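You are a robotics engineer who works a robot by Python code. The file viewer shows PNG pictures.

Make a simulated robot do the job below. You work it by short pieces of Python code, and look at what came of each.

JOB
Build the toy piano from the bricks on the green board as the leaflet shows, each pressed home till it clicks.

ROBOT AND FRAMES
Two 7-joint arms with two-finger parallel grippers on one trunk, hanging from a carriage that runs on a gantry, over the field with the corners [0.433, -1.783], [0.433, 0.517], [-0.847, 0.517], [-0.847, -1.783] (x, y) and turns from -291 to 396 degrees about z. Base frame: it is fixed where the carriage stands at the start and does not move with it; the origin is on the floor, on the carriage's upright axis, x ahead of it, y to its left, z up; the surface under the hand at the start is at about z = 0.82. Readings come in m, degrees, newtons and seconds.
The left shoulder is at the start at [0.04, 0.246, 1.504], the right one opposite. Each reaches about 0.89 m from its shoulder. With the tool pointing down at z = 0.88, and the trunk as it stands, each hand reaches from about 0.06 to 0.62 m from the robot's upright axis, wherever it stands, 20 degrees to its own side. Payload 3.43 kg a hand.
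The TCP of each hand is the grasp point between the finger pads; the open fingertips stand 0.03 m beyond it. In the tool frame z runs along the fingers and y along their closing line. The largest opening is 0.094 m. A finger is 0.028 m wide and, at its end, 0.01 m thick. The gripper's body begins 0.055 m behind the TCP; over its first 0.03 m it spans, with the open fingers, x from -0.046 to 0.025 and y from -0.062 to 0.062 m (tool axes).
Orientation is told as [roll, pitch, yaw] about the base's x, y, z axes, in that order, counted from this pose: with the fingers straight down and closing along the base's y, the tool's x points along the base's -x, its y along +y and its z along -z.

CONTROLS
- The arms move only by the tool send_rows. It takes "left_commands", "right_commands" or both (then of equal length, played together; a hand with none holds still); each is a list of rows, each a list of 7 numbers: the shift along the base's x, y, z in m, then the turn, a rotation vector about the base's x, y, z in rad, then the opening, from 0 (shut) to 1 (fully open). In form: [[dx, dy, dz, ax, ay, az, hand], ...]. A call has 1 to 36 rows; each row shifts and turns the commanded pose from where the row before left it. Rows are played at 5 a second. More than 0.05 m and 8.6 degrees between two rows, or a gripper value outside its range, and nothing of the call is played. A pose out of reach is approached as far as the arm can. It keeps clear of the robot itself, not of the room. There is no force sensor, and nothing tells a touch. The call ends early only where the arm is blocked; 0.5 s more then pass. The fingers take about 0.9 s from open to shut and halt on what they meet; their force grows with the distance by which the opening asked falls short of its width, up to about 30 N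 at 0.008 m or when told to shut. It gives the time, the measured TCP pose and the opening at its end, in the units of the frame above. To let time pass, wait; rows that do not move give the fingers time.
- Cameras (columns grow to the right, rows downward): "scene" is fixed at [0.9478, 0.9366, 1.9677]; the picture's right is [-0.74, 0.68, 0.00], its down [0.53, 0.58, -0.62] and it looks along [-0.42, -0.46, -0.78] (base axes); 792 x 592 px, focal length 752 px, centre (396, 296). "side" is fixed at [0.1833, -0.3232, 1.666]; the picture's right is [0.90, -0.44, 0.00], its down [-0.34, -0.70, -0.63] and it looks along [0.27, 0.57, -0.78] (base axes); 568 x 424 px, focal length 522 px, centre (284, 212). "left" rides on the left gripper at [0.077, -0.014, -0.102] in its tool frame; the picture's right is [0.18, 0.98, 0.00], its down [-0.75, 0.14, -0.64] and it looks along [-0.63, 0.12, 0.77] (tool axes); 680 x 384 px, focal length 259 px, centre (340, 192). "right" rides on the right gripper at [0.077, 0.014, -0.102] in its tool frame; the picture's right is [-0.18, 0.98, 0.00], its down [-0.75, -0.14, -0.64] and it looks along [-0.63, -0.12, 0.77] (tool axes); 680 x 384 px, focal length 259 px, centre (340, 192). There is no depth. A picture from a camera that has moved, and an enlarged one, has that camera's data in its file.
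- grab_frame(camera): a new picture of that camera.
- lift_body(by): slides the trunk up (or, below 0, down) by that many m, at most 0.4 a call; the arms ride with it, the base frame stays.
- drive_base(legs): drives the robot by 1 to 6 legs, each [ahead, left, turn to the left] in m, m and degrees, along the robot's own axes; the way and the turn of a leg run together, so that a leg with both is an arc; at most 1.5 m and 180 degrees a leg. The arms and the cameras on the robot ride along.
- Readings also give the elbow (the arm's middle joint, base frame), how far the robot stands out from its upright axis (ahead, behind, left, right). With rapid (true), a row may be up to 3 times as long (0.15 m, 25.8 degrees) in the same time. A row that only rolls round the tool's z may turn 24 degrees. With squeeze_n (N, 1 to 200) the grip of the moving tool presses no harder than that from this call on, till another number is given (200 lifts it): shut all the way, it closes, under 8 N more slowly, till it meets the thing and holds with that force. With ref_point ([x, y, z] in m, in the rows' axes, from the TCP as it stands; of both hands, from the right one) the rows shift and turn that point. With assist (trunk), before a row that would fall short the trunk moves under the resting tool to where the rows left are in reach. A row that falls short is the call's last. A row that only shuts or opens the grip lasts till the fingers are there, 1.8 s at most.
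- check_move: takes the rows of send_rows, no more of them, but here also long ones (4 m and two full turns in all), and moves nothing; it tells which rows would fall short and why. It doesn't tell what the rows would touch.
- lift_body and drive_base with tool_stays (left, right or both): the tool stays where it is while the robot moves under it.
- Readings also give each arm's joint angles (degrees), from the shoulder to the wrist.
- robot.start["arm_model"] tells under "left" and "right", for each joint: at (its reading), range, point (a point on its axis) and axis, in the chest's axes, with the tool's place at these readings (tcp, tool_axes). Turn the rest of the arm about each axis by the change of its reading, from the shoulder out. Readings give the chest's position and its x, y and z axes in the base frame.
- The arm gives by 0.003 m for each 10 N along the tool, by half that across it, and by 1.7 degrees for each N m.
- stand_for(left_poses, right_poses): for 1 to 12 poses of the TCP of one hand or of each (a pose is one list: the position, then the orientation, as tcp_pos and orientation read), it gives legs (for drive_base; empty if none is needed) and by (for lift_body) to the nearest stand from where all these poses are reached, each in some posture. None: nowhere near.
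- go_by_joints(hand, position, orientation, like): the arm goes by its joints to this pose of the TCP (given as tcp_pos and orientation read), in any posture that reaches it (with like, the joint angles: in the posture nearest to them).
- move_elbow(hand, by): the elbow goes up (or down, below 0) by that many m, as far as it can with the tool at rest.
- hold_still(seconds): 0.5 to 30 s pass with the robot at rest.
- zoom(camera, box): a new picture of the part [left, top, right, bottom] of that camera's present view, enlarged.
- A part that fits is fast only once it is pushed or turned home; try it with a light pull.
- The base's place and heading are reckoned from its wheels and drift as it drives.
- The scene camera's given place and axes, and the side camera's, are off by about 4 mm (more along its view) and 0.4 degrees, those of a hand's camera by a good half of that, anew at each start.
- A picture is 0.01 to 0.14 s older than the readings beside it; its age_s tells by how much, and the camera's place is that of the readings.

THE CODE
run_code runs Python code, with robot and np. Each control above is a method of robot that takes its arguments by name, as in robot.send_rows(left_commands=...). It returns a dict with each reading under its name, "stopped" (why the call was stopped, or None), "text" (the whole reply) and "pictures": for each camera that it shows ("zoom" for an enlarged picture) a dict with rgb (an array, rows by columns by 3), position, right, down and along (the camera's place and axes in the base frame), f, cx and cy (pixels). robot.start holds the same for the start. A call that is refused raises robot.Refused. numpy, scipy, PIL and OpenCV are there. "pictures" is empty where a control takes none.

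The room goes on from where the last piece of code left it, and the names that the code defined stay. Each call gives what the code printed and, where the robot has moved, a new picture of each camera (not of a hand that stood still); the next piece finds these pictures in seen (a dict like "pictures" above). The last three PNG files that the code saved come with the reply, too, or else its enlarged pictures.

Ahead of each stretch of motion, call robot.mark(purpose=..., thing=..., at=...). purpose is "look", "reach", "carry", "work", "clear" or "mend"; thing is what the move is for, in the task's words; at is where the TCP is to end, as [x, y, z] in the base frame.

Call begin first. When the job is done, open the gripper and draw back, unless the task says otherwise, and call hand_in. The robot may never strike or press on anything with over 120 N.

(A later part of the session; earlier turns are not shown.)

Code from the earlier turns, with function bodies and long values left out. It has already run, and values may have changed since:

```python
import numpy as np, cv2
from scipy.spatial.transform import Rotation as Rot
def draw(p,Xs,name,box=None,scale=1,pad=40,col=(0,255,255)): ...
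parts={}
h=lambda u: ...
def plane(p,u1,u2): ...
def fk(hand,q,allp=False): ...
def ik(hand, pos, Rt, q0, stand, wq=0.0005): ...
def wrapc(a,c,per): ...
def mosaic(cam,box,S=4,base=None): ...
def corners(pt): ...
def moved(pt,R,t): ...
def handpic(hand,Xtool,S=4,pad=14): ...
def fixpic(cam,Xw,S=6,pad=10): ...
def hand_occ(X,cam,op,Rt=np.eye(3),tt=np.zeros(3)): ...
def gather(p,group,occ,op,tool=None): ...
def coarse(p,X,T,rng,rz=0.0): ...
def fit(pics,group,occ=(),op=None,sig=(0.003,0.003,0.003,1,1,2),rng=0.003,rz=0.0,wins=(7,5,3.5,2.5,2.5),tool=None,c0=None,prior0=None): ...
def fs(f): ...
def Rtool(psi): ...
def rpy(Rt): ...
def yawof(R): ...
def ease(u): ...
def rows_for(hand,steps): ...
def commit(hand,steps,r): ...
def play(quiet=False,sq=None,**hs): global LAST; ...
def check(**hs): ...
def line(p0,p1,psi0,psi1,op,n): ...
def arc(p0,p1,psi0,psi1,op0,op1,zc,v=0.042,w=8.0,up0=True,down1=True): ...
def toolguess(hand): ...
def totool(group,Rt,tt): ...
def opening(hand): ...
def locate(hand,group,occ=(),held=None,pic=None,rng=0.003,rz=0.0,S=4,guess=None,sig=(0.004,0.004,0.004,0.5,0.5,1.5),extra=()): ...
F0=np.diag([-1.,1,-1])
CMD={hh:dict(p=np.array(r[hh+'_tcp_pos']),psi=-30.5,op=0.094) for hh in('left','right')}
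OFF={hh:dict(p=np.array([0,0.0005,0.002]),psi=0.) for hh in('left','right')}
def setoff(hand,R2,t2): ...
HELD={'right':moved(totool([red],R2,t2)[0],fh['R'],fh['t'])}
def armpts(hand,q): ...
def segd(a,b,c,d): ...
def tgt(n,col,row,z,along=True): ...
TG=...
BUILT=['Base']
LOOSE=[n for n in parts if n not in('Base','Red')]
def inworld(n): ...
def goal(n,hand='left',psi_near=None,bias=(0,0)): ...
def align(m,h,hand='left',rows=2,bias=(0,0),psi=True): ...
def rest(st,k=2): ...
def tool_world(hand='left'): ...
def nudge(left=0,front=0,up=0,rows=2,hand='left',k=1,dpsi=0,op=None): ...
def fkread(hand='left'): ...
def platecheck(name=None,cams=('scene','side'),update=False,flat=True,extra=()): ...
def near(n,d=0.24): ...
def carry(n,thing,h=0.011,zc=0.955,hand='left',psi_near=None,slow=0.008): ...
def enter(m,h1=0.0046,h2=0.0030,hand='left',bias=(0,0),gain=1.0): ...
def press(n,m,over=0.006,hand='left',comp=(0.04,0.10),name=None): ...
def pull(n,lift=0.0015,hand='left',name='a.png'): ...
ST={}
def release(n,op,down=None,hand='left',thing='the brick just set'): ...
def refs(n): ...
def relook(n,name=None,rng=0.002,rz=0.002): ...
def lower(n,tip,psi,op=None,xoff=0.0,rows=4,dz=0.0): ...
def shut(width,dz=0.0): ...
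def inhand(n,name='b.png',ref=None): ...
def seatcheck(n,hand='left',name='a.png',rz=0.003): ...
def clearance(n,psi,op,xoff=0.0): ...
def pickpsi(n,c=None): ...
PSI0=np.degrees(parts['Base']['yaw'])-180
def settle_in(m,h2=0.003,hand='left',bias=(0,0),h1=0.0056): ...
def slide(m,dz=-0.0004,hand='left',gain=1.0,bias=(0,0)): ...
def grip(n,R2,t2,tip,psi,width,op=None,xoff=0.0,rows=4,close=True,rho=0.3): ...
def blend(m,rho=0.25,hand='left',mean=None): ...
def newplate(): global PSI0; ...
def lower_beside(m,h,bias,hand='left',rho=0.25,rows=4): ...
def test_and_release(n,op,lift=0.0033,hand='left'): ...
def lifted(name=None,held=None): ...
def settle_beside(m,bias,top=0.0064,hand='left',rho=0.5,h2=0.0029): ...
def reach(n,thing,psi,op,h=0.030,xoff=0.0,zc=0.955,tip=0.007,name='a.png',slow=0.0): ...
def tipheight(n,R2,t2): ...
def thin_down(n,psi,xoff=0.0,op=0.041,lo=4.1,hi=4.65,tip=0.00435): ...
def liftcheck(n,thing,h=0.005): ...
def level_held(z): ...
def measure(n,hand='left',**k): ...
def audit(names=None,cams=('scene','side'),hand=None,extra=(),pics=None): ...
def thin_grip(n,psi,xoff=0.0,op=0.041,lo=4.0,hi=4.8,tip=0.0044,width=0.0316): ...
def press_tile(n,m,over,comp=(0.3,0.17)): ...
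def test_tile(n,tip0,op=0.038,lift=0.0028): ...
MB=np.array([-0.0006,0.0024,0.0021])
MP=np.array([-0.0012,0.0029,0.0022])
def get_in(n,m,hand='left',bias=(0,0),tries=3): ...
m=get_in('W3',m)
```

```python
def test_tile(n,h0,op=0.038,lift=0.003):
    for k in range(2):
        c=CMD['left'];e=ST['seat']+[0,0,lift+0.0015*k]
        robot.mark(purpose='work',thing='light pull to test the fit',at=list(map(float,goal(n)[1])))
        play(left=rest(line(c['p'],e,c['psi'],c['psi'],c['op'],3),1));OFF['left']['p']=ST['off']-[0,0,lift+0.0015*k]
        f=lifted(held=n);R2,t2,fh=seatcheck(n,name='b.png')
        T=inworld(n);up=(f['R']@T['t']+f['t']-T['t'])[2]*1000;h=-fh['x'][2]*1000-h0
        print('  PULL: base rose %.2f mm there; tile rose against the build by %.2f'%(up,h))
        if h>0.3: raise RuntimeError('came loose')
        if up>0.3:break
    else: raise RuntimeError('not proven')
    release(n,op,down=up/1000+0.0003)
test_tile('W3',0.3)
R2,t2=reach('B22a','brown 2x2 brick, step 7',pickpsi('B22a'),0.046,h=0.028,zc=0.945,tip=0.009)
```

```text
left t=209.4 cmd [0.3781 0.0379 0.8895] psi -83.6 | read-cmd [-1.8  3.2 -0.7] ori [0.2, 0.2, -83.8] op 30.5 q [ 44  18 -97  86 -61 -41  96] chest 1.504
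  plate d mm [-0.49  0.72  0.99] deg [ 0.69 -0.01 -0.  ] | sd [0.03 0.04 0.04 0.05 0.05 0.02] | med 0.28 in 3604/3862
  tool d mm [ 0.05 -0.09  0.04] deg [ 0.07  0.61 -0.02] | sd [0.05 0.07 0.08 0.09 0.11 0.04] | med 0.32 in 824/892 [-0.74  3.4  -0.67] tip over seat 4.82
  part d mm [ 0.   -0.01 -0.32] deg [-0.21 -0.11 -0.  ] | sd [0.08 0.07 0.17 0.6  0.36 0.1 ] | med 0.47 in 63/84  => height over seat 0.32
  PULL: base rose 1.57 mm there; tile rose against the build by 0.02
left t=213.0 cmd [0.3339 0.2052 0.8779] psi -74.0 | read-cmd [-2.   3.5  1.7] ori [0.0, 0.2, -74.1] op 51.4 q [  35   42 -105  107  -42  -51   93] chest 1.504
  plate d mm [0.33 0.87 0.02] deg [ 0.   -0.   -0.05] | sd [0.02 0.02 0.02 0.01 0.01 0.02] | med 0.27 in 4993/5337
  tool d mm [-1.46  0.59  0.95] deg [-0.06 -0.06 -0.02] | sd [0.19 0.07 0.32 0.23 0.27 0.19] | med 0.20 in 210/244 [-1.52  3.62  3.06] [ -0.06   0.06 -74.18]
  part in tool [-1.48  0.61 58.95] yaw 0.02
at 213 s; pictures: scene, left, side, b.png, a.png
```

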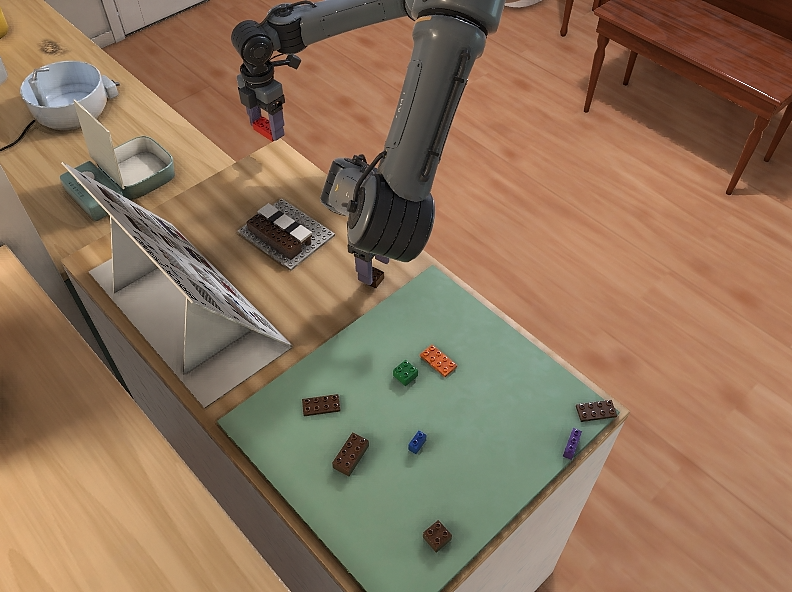

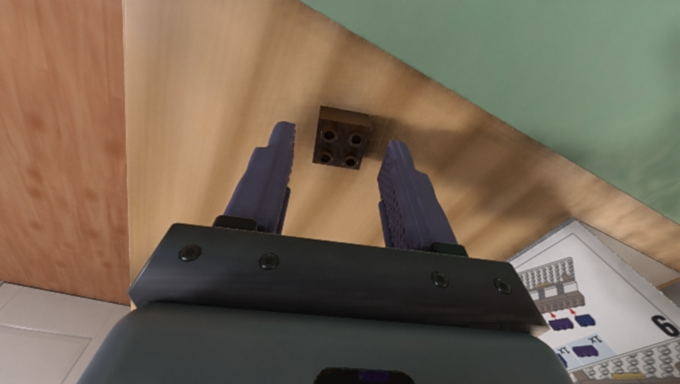

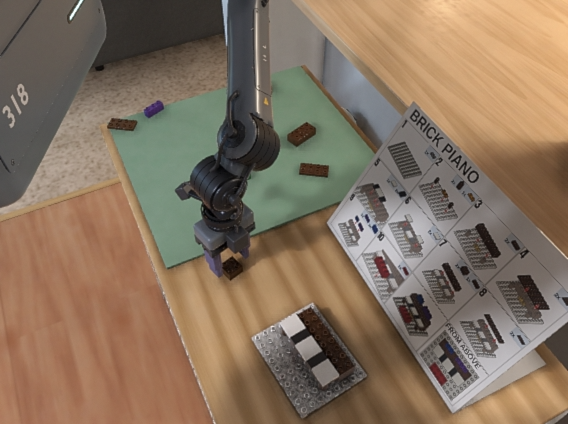

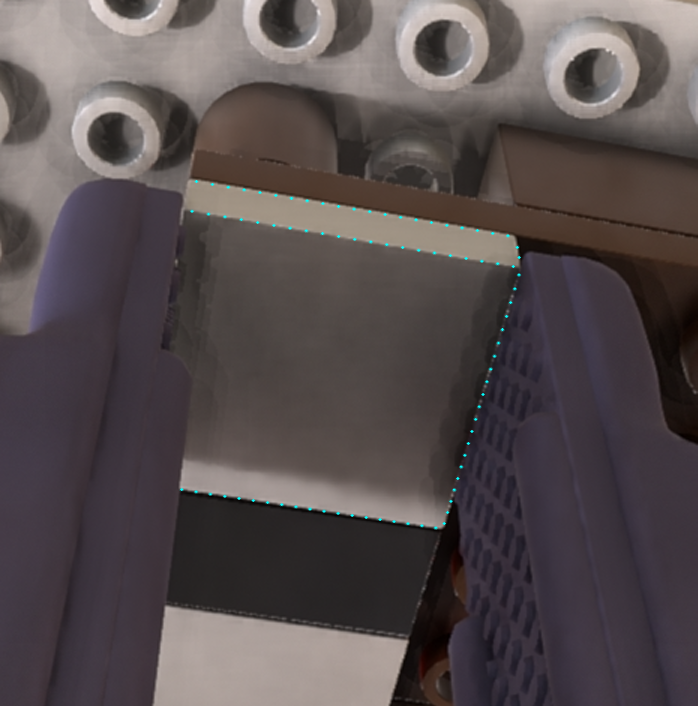

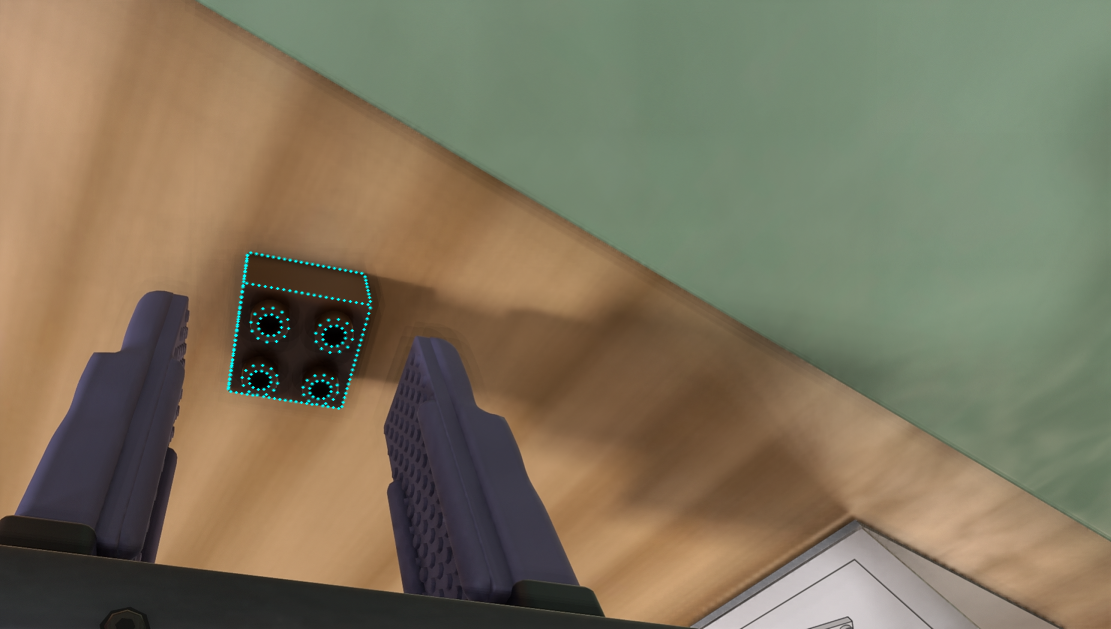

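```python
import inspect
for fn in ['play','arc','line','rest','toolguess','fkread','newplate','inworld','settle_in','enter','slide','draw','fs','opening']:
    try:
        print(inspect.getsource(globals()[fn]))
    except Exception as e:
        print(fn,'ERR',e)
print(CMD,OFF,MP,MB,BUILT,LOOSE,PSI0)
print(parts['Base']['t'],np.degrees(parts['Base']['yaw']))
for k in TG: print(k,inworld(k)['t'].round(4),round(np.degrees(inworld(k)['yaw']),1) if 'yaw' in inworld(k) else '')
```

```text
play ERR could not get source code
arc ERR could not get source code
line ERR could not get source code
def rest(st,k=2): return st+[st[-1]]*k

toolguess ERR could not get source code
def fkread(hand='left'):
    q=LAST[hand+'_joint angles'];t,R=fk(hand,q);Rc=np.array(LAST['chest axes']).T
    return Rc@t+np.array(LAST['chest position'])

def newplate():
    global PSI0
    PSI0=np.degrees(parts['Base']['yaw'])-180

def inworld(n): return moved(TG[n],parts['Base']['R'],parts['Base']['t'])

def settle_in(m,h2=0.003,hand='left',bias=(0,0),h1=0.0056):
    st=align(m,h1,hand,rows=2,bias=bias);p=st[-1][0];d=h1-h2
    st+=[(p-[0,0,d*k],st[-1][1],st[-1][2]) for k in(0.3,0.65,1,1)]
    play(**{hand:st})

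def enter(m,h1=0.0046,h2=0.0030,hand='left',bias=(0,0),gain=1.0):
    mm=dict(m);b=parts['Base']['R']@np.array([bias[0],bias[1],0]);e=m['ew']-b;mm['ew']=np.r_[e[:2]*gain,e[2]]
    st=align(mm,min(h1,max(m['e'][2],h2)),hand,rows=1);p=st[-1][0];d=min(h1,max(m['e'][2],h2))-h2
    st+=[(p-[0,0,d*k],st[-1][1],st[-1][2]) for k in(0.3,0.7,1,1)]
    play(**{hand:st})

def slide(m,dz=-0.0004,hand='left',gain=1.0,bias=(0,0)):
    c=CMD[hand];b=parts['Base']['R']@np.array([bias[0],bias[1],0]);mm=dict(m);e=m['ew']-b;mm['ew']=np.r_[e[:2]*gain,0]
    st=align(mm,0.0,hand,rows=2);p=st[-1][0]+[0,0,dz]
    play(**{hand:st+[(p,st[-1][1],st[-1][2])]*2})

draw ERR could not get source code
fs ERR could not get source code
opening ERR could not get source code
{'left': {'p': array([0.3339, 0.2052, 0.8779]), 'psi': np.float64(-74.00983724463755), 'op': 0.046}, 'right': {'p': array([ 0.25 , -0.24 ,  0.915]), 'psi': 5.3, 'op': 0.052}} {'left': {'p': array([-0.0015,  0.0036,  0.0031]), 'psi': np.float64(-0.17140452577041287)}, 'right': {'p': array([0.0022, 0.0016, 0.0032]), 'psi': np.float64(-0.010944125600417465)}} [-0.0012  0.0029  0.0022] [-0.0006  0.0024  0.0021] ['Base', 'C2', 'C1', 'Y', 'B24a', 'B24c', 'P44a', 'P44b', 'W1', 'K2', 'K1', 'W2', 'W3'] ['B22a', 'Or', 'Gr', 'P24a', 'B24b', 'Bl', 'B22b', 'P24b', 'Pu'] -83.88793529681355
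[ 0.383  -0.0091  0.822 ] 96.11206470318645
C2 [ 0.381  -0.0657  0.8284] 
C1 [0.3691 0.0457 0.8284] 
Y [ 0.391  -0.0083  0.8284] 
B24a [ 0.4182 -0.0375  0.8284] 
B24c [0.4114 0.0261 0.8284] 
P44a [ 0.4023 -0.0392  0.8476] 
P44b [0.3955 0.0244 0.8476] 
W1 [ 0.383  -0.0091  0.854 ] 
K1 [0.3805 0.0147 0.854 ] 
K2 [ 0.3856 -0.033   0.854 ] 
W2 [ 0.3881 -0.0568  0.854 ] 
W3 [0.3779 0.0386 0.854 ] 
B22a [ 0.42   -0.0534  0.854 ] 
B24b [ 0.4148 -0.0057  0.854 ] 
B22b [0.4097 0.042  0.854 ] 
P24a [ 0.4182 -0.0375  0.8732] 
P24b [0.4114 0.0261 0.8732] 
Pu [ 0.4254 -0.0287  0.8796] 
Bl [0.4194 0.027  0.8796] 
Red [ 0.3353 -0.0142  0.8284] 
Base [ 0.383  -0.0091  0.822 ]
at 213 s; pictures: none, as the robot has not moved
```

```python
print(pickpsi('B22a'), parts['B22a']['t'])
grip('B22a',R2,t2,0.009,pickpsi('B22a'),0.0316,op=0.044)
print(opening('left'))
try:
    inhand('B22a')
except Exception as e:
    print('inhand failed',repr(e))
```

```text
-74.15983724463756 [0.3333 0.2076 0.822 ]
left t=215.0 cmd [0.3341 0.2048 0.8586] psi -74.0 | read-cmd [ 0.1  2.6 -0.6] ori [0.0, 0.3, -74.2] op 30.8 q [  34   40 -106  102  -38  -50   90] chest 1.504
0.0308
<string>:69: RuntimeWarning: Mean of empty slice.
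numpy/_core/_methods.py:136: RuntimeWarning: invalid value encountered in divide
  ret = um.true_divide(
inhand failed ValueError('Initial guess is outside of provided bounds')
at 215 s; pictures: scene, left, side, 2045_zoom.png, 2046_zoom.png, 2047_zoom.png
```

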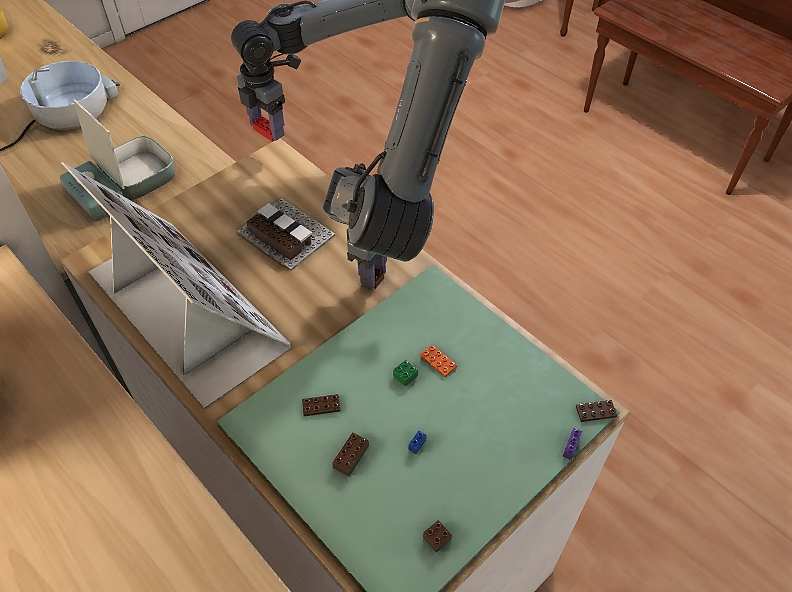

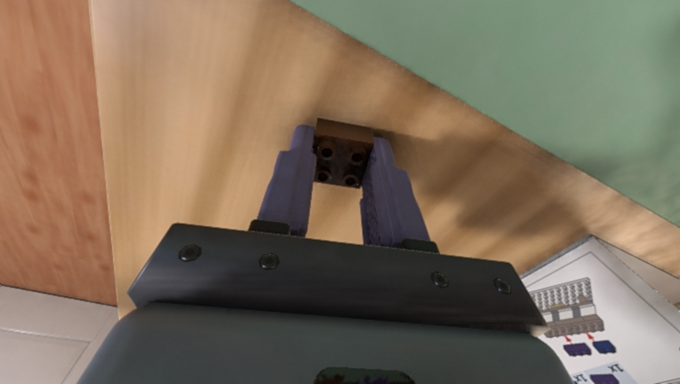

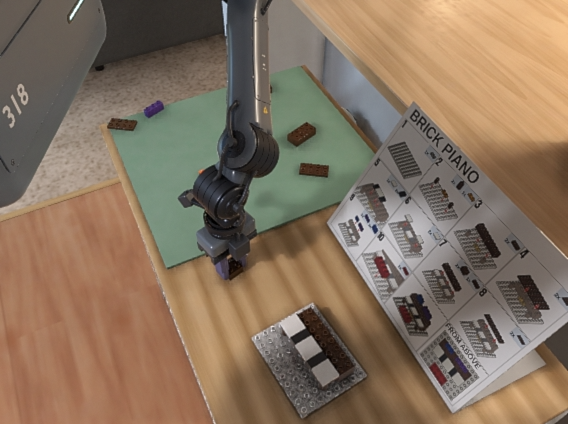

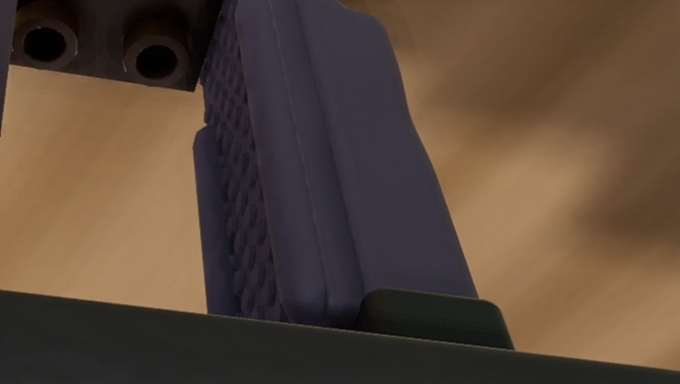

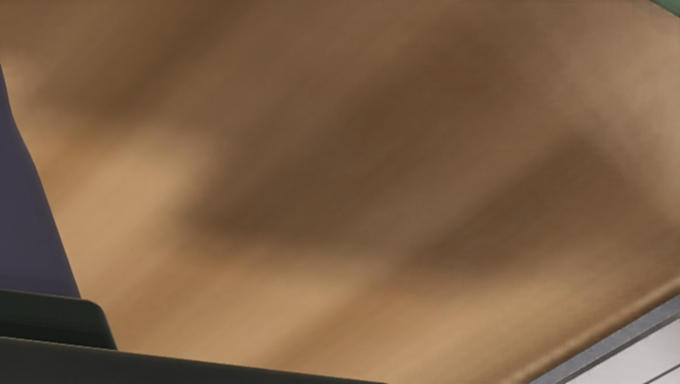

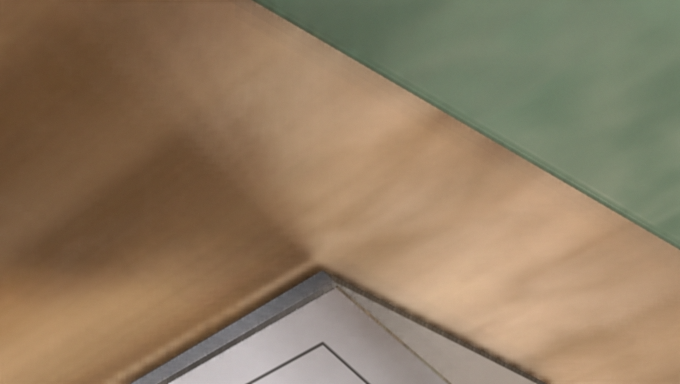

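```python
def inhand2(n,name='b.png'):
    pt=parts[n]
    R2,t2,f,pic=locate('left',[pt],rng=0.002,rz=0.001)
    print('  tool',fs(f),((t2-CMD['left']['p'])*1000).round(2),rpy(R2).round(2))
    g=totool([pt],R2,t2)
    fh=fit(pic,g,op=opening('left'),rng=0.002,sig=(0.002,0.002,0.001,1,1,2));print('  part',fs(fh))
    HELD['left']=moved(g[0],fh['R'],fh['t']);print('  in hand',(HELD['left']['t']*1000).round(2),Rot.from_matrix(F0@HELD['left']['R']).as_euler('xyz',degrees=True).round(2))
    if name: draw(pic,fh['X'][0],name,pad=100,scale=1.5)
    return pic
pic=inhand2('B22a')
```

```text
tool d mm [-0.65 -0.21 -0.74] deg [-0.16  0.04  0.39] | sd [0.19 0.1  0.32 0.34 0.25 0.3 ] | med 0.32 in 142/171 [-0.78  3.5   1.65] [ -0.16  -0.04 -73.76]
  part d mm [-0.    0.04  0.01] deg [-0.12  0.02 -0.05] | sd [0.19 0.17 0.3  0.42 0.28 0.33] | med 0.30 in 143/171
  in hand [-0.65 -0.15 38.27] [ -0.28  -0.07 179.65]
at 215 s; pictures: b.png
```

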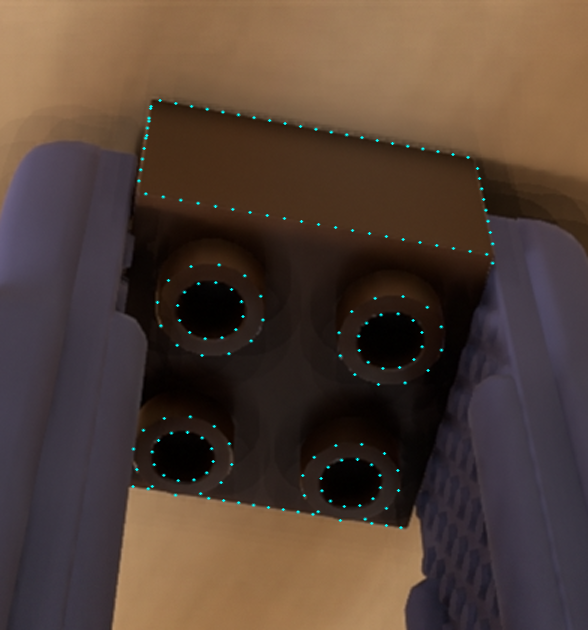

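```python
OFFP=dict(p=MP.copy(),psi=-0.15)
carry('B22a','brown 2x2 brick, step 7',h=0.011,zc=0.955)
m=measure('B22a',update=False,rz=0.003)
```

```text
left t=218.5 cmd [ 0.4212 -0.0557  0.901 ] psi -83.4 | read-cmd [-0.8  3.7  1. ] ori [0.4, 0.1, -83.5] op 30.5 q [ 50   5 -96  66 -63 -32  93] chest 1.503
  fk-cmd [-1.8  1.8 -0.4]
  tool d mm [-0.99  0.45 -0.87] deg [0.21 0.03 0.08] | sd [0.04 0.04 0.09 0.05 0.06 0.03] | med 0.48 in 965/1102 off [-1.87  3.83  1.33] [  0.21  -0.03 -83.46]
  part d mm [ 0.14 -0.03 -0.06] deg [ 0.06  0.24 -0.1 ] | sd [0.17 0.13 0.24 0.33 0.25 0.26] | med 0.42 in 145/171 in hand [-0.51 -0.18 38.22]
  ERR part-seat mm (left,front,up) [ 1.12  0.46 10.18] deg [ 0.32 -0.39  0.17]
at 219 s; pictures: scene, left, side, a.png
```

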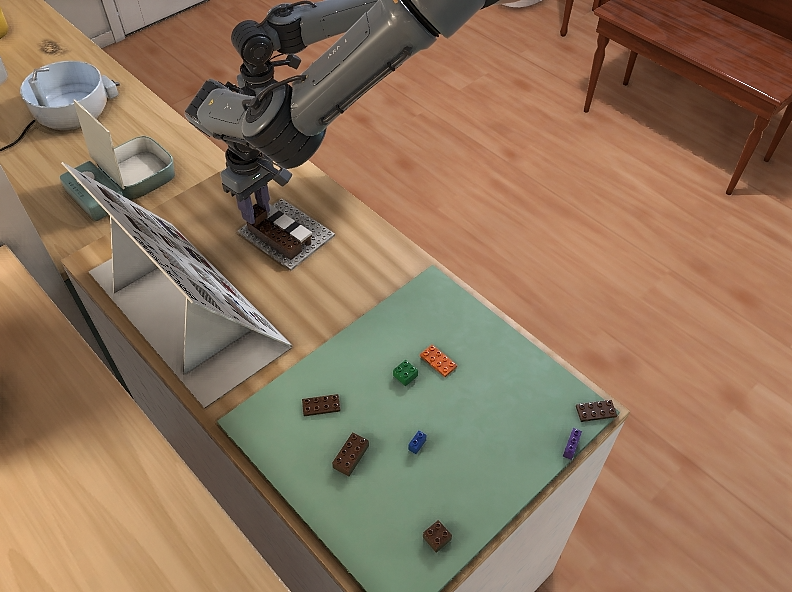

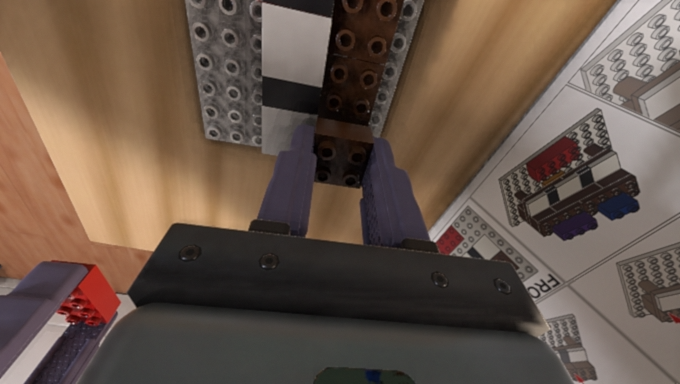

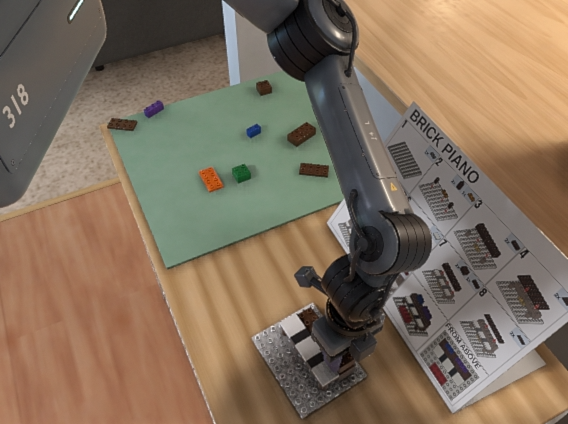

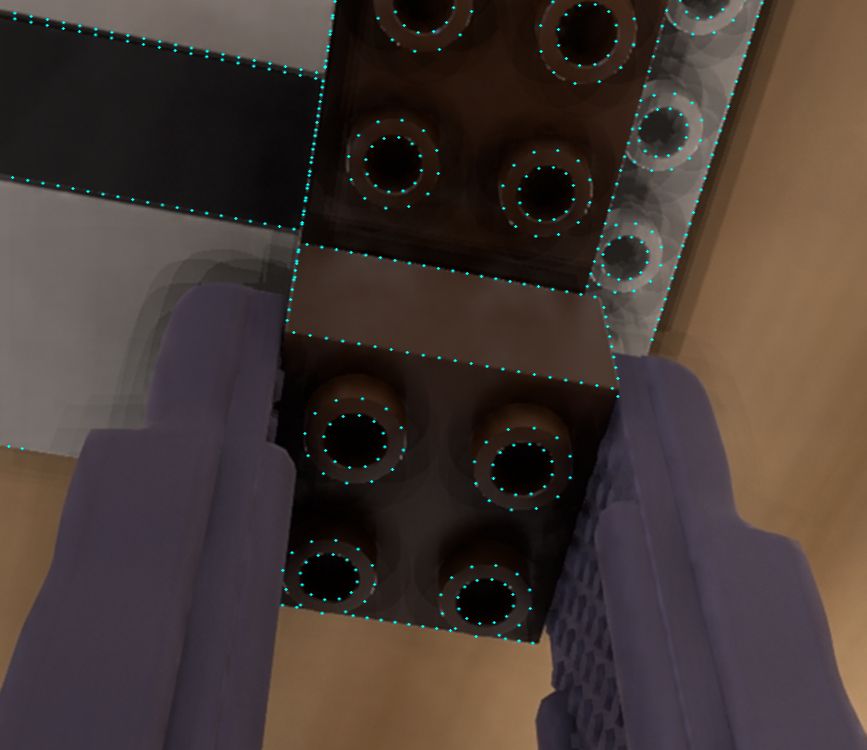

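```python
robot.mark(purpose='work',thing='press the brown 2x2 brick home, step 7',at=list(map(float,goal('B22a')[1])))
settle_beside(m,(0,-0.0008),top=0.0064)
m=measure('B22a',rng=0.001,rz=0.003,update=False)
```

```text
left t=219.8 cmd [ 0.4215 -0.0563  0.8933] psi -83.6 | read-cmd [0.1 2.3 1.1] ori [0.4, 0.0, -83.5] op 30.5 q [ 50   5 -97  65 -62 -32  91] chest 1.504
  tool d mm [ 1.37 -1.76  1.75] deg [0.21 0.04 0.15] | sd [0.03 0.04 0.09 0.05 0.06 0.03] | med 0.52 in 885/1049 off [-0.08  2.68  3.09] [  0.21  -0.04 -83.49]
  part d mm [ 0.13 -0.11 -0.08] deg [ 0.21  0.19 -0.11] | sd [0.16 0.15 0.24 0.35 0.24 0.25] | med 0.36 in 145/171 in hand [-0.51 -0.26 38.19]
  ERR part-seat mm (left,front,up) [-0.85 -1.3   4.25] deg [ 0.24 -0.25  0.16]
at 220 s; pictures: scene, left, side, a.png
```

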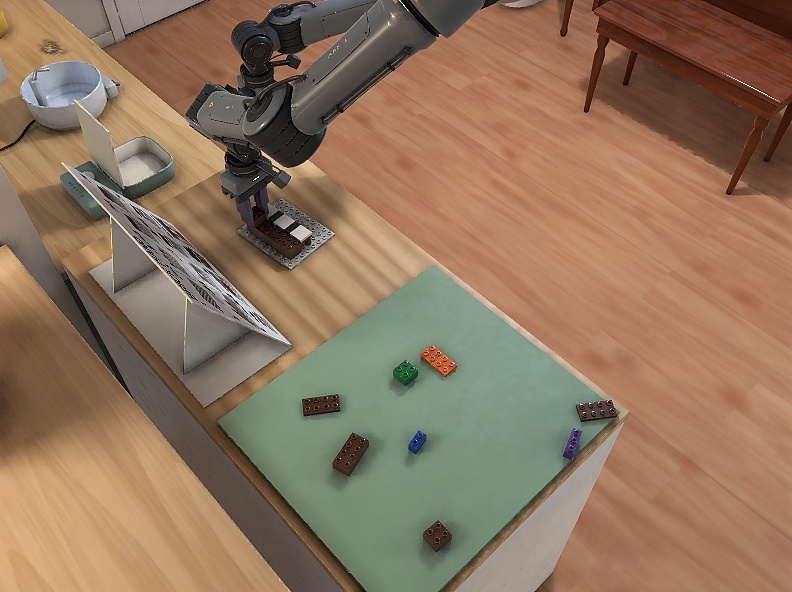

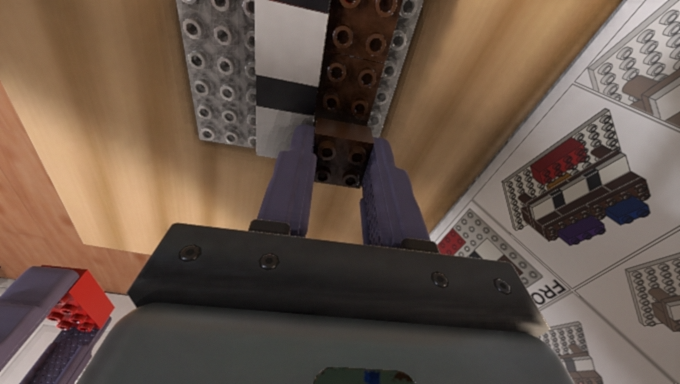

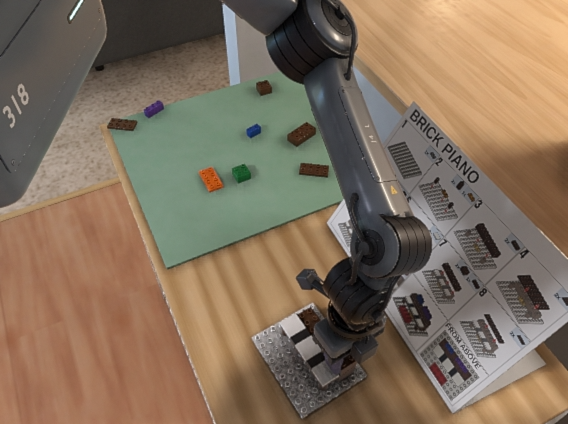

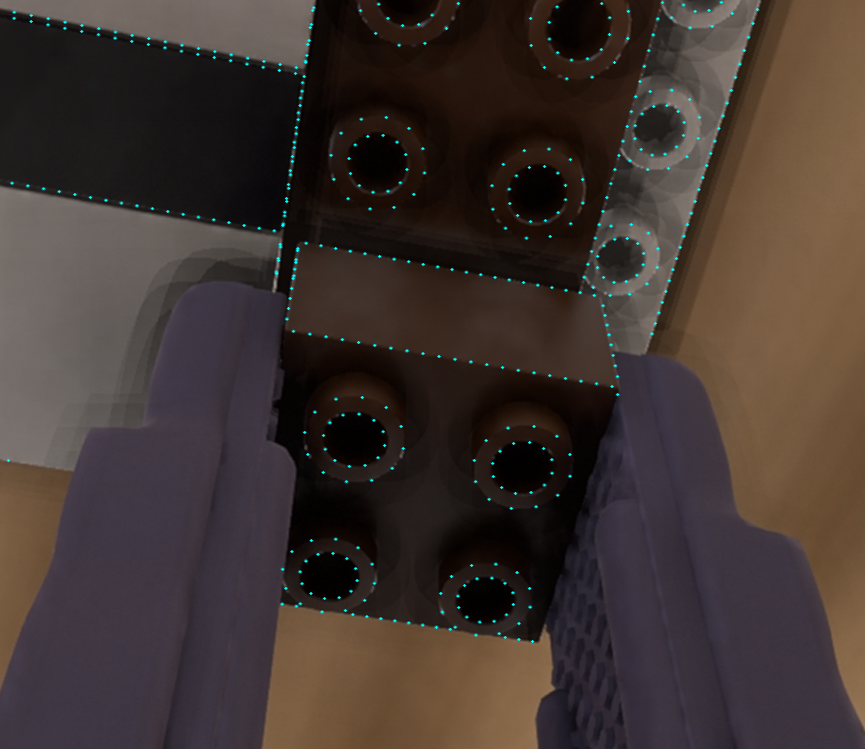

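```python
m=get_in('B22a',m)
```

```text
left t=220.7 cmd [ 0.4201 -0.0556  0.8928] psi -83.7 | read-cmd [-1.2  2.2  1. ] ori [0.4, 0.0, -83.5] op 30.5 q [ 50   5 -97  65 -62 -32  92] chest 1.503
  tool d mm [-0.12 -0.11 -0.31] deg [0.22 0.08 0.18] | sd [0.03 0.04 0.09 0.05 0.06 0.03] | med 0.49 in 913/1058 off [-0.11  2.84  2.78] [  0.22  -0.08 -83.47]
  part d mm [ 0.13 -0.09 -0.09] deg [ 0.17  0.2  -0.12] | sd [0.16 0.14 0.24 0.34 0.24 0.25] | med 0.38 in 150/171 in hand [-0.52 -0.24 38.19]
  ERR part-seat mm (left,front,up) [ 0.13 -0.02  3.45] deg [ 0.22 -0.31  0.19]
at 221 s; pictures: scene, side, a.png
```

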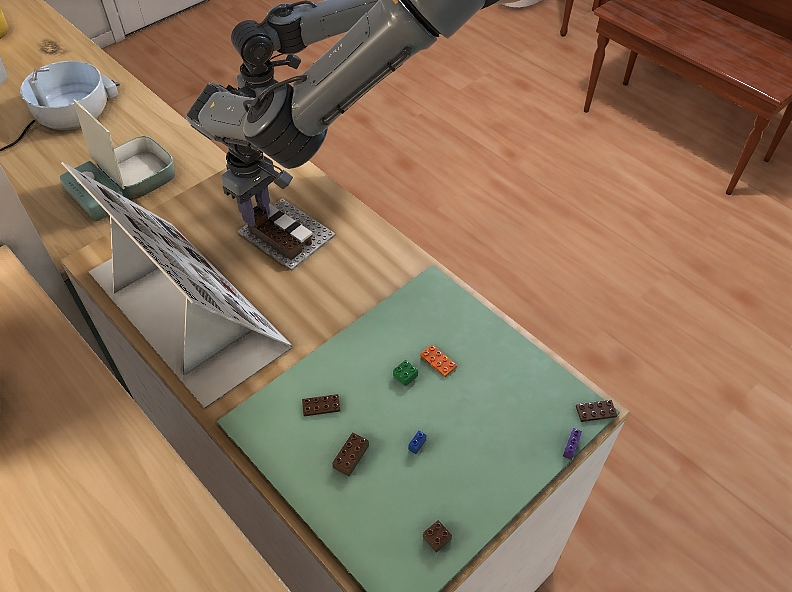

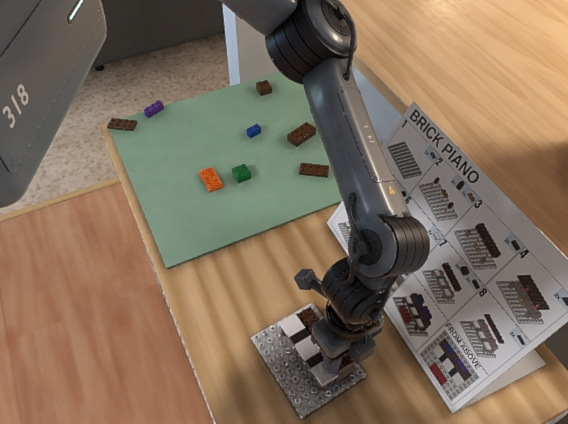

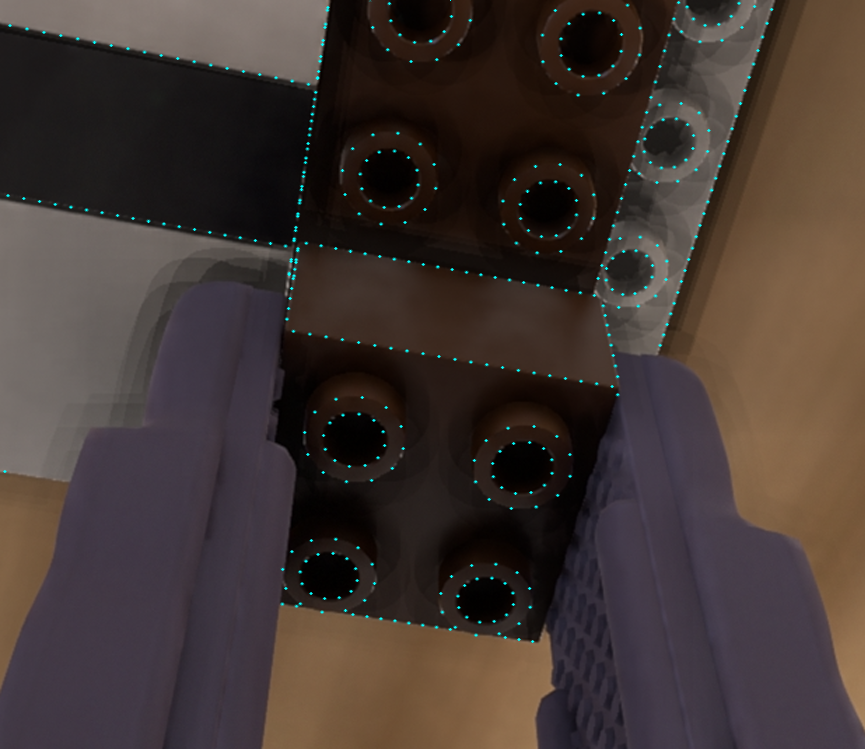

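```python
m=press('B22a',m,over=0.010,comp=(0.2,0.17),name='a.png')
ps,grp=audit(['P44a','P44b','W2','K2','W1','K1','W3'])
```

```text
left t=222.0 cmd [ 0.4182 -0.0538  0.8794] psi -83.7 | read-cmd [ 0.  -0.3 10.6] ori [0.1, 0.2, -83.6] op 30.5 q [ 49   4 -97  64 -62 -32  91] chest 1.504
  tool d mm [ 0.14 -0.13 -0.15] deg [ 0.14 -0.13 -0.06] | sd [0.03 0.03 0.08 0.05 0.06 0.03] | med 0.46 in 902/1050 off [ 1.87  0.83 12.63] [  0.14   0.13 -83.54]
  part d mm [-0.01 -0.02  0.06] deg [ 0.1   0.13 -0.1 ] | sd [0.21 0.14 0.29 0.33 0.27 0.21] | med 0.39 in 130/152 in hand [-0.66 -0.17 38.33]
  ERR part-seat mm (left,front,up) [-0.08 -0.09 -0.29] deg [ 0.36 -0.28  0.11]
  base d mm [-0.75  0.65 -0.07] deg [0.02 0.04 0.01] | sd [0.03 0.03 0.04 0.04 0.05 0.02] | med 0.20 in 2706/2798
  P44a  d mm [ 0.01 -0.   -0.03] deg [-0.03 -0.11  0.  ] | sd [0.16 0.19 0.41 0.53 0.65 0.18] | med 0.32 in 136/223
  P44b  d mm [-0.01 -0.01  0.19] deg [ 0.33 -0.37 -0.03] | sd [0.09 0.07 0.14 0.25 0.36 0.14] | med 0.18 in 509/529
  W2    d mm [-0.03  0.01  0.24] deg [-0.24 -0.1  -0.  ] | sd [0.17 0.19 0.4  0.86 0.84 0.2 ] | med 0.22 in 43/59
  K2    d mm [-0.01  0.01 -0.08] deg [-0.52 -0.13  0.  ] | sd [0.16 0.19 0.33 0.9  0.75 0.2 ] | med 0.48 in 54/77
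  W1    d mm [ 0.02 -0.02  0.14] deg [0.1  0.04 0.01] | sd [0.15 0.19 0.29 0.8  0.64 0.19] | med 0.16 in 86/86
  K1    d mm [0.02 0.18 0.39] deg [-0.7  -0.25  0.  ] | sd [0.14 0.14 0.25 0.88 0.69 0.2 ] | med 0.68 in 84/112
  W3    d mm [ 0.05 -0.03  0.32] deg [-0.04 -0.17 -0.  ] | sd [0.09 0.09 0.12 0.47 0.52 0.18] | med 0.21 in 238/239
at 222 s; pictures: scene, left, side, a.png
```

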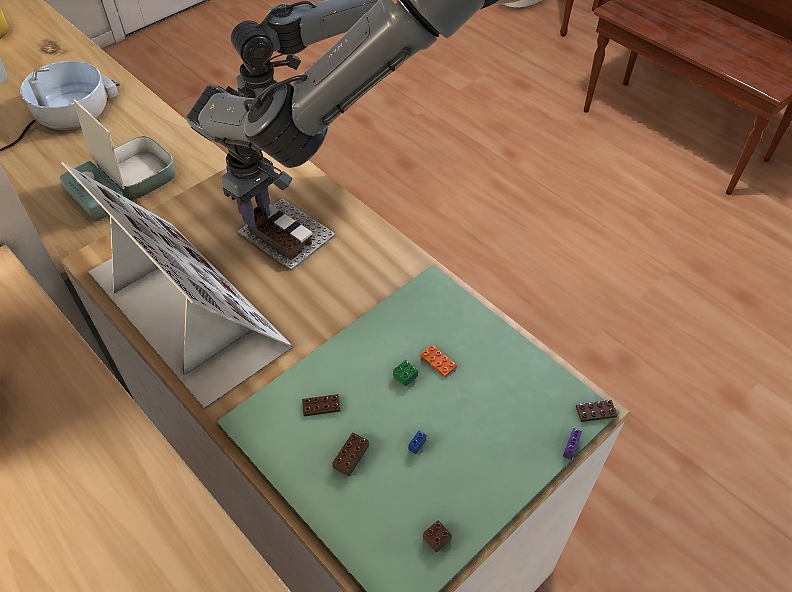

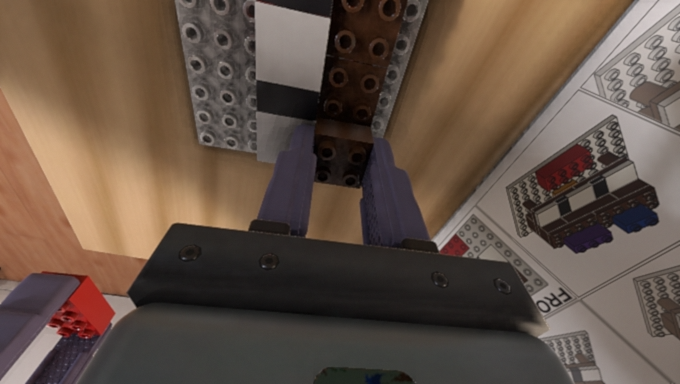

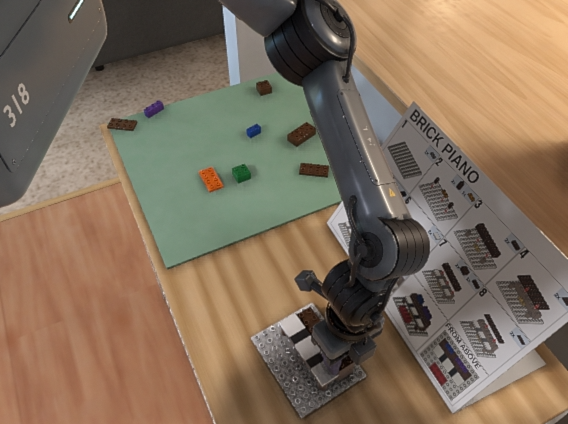

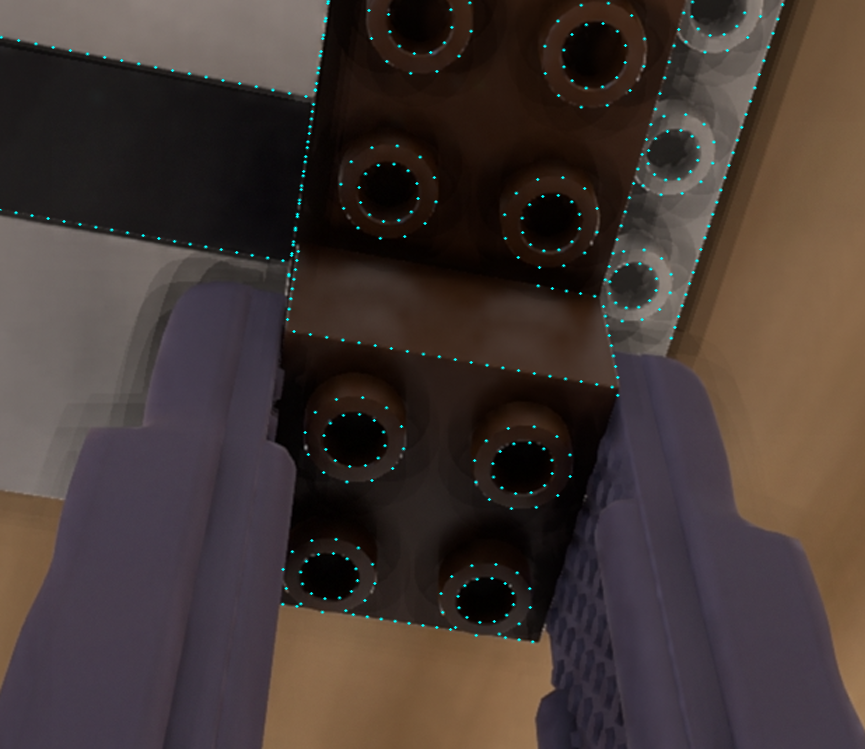

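```python
f,ps=platecheck(update=True);newplate()
test_and_release('B22a',op=0.039,lift=0.003)
```

```text
plate d mm [-0.74  0.64  0.  ] deg [ 0.   -0.    0.01] | sd [0.02 0.02 0.02 0.01 0.01 0.02] | med 0.25 in 3900/4192
left t=223.0 cmd [ 0.4201 -0.0556  0.8924] psi -83.7 | read-cmd [-0.4  2.2 -0.5] ori [0.3, 0.0, -83.6] op 30.5 q [ 49   5 -96  64 -62 -32  91] chest 1.503
  tool d mm [-0.6   0.52 -0.11] deg [ 0.14 -0.08  0.01] | sd [0.03 0.03 0.09 0.05 0.06 0.03] | med 0.47 in 908/1050 off [-0.76  3.33 -0.33] [  0.14   0.08 -83.53]
  part d mm [ 0.01 -0.02  0.01] deg [ 0.1   0.11 -0.18] | sd [0.21 0.15 0.26 0.36 0.28 0.27] | med 0.41 in 132/150 in hand [-0.64 -0.17 38.28]
  ERR part-seat mm (left,front,up) [-0.05 -0.1  -0.2 ] deg [ 0.29 -0.28  0.19]
  plate lifted by about 3.1 mm reading says [-0.4  2.2  2.5]
  plate d mm [ 0.76 -0.75  1.41] deg [-0.15 -0.24  0.08] | sd [0.03 0.03 0.04 0.04 0.04 0.02] | med 0.26 in 3808/4159
  PULL: base rose 1.68 mm there; part over seat -0.20
at 224 s; pictures: scene, left, side, 2136_zoom.png, 2137_zoom.png, 2138_zoom.png
```

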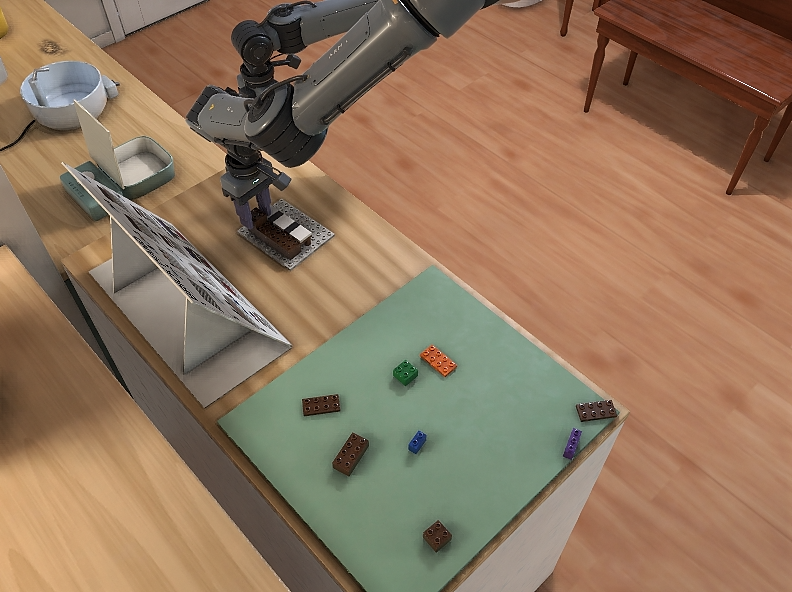

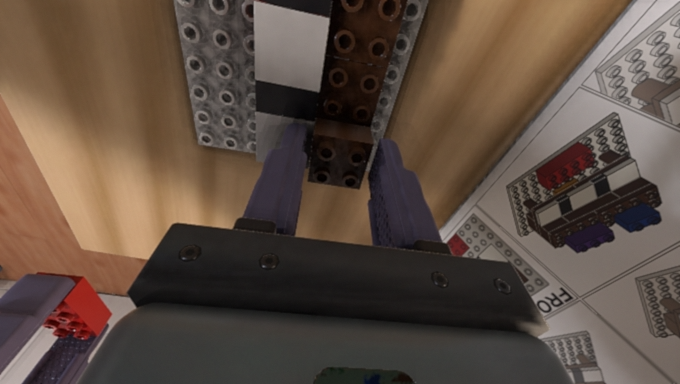

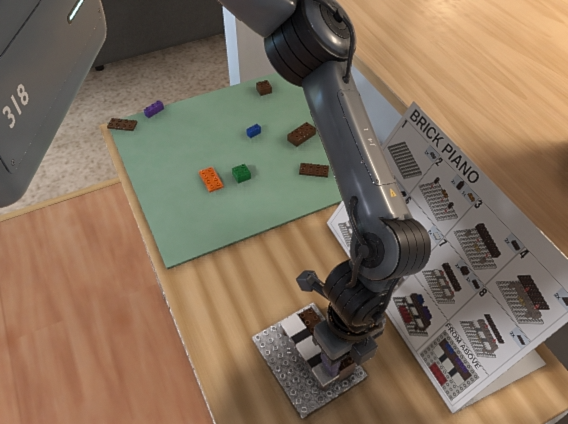

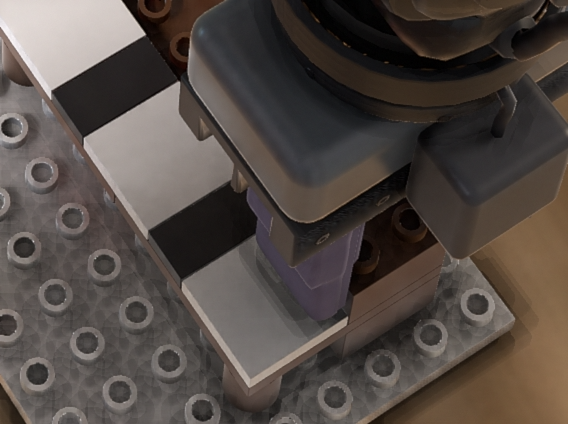

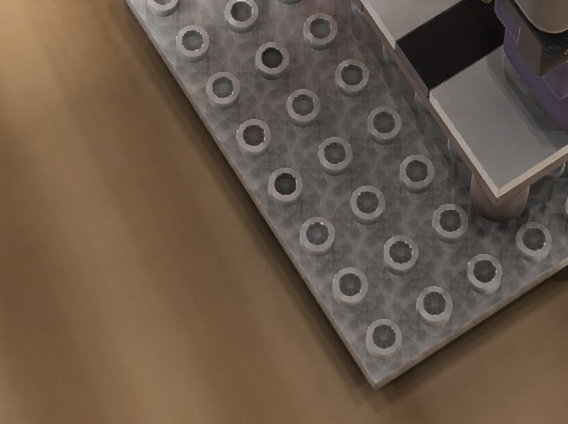

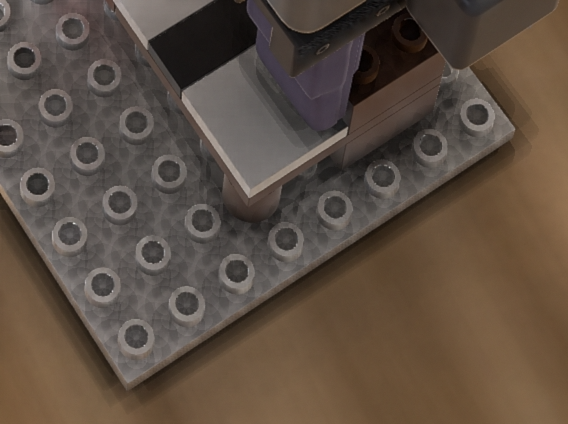

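```python
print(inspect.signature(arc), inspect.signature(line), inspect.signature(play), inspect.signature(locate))
def ray(p,u,v):
    d=np.array(p['along'])+np.array(p['right'])*(u-p['cx'])/p['f']+np.array(p['down'])*(v-p['cy'])/p['f'];return np.array(p['position']),d/np.linalg.norm(d)
def onz(p,u,v,z):
    o,d=ray(p,u,v);return o+d*(z-o[2])/d[2]
sc=seen['scene'];sd=seen['side']
print('front left foot',onz(sc,290,346,0.822).round(3),onz(sd,329,222,0.822).round(3))
print('front right foot',onz(sd,453,412,0.822).round(3))
def tri(a,b):
    (o1,d1),(o2,d2)=a,b;A=np.c_[d1,-d2];s=np.linalg.lstsq(A,o2-o1,rcond=None)[0];return (o1+s[0]*d1+o2+s[1]*d2)/2,np.linalg.norm(o1+s[0]*d1-o2-s[1]*d2)
print('top left',tri(ray(sc,187,302),ray(sd,415,102)))
st=arc(CMD['left']['p'],parts['B24b']['t']+[0,0,0.058],CMD['left']['psi'],pickpsi('B24b'),0.04,0.045,0.96)
for s in st: print(s[0].round(3),round(s[1],1))
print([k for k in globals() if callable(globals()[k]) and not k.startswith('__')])
```

```text
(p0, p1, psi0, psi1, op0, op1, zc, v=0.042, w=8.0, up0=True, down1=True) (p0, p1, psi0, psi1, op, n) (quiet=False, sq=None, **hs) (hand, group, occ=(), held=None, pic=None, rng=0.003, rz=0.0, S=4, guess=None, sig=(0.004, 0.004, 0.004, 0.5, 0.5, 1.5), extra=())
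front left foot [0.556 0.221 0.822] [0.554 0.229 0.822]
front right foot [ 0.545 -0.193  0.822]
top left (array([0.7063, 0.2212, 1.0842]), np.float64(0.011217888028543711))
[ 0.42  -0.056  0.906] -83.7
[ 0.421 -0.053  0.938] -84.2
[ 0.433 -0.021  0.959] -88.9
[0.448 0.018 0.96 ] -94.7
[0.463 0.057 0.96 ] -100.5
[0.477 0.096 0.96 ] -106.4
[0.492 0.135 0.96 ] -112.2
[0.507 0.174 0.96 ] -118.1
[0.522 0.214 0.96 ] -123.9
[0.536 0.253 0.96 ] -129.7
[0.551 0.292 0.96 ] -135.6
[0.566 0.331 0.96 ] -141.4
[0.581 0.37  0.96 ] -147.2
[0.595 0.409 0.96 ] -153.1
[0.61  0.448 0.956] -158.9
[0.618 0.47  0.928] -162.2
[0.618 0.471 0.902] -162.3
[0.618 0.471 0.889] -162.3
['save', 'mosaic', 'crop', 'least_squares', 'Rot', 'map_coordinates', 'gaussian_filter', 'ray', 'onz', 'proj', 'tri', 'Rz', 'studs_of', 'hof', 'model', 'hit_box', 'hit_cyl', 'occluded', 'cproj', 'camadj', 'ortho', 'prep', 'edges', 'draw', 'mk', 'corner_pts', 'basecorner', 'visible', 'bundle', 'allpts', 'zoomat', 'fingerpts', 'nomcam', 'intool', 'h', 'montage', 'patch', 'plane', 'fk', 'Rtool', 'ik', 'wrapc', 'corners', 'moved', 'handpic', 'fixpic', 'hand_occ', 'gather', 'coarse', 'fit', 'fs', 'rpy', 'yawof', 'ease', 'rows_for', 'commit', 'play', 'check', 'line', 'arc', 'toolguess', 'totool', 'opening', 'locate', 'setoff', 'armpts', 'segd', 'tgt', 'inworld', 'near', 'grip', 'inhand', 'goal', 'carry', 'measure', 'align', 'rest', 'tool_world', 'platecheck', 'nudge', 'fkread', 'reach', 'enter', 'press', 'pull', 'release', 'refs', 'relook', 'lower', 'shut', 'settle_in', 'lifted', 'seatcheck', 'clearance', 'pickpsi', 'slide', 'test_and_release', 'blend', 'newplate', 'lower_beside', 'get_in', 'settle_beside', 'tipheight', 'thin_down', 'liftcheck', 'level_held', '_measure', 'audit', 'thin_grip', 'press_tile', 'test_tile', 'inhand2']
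at 224 s; pictures: none, as the robot has not moved
```

```python
R2,t2=reach('B24b','brown 2x4 brick, step 7',pickpsi('B24b'),op=0.045,h=0.028,zc=0.96,tip=0.0088)
```

```text
left t=227.9 cmd [0.6191 0.4682 0.8868] psi -162.1 | read-cmd [-3.4  1.6  2.1] ori [0.0, 0.1, -162.0] op 44.5 q [  49   71 -111   80  -30   -4  -32] chest 1.503
  plate d mm [ 1.44 -0.69  0.01] deg [ 0.   -0.   -0.23] | sd [0.02 0.02 0.02 0.01 0.01 0.02] | med 0.25 in 5100/5452
  tool d mm [ 2.42 -0.48  1.5 ] deg [-0.09 -0.1   0.19] | sd [0.05 0.04 0.1  0.04 0.09 0.03] | med 0.42 in 550/643 [-2.79  1.14  3.59] [  -0.09    0.1  -162.07]
  part in tool [ 2.38 -0.44 59.5 ] yaw -0.19
at 228 s; pictures: scene, left, side, a.png
```

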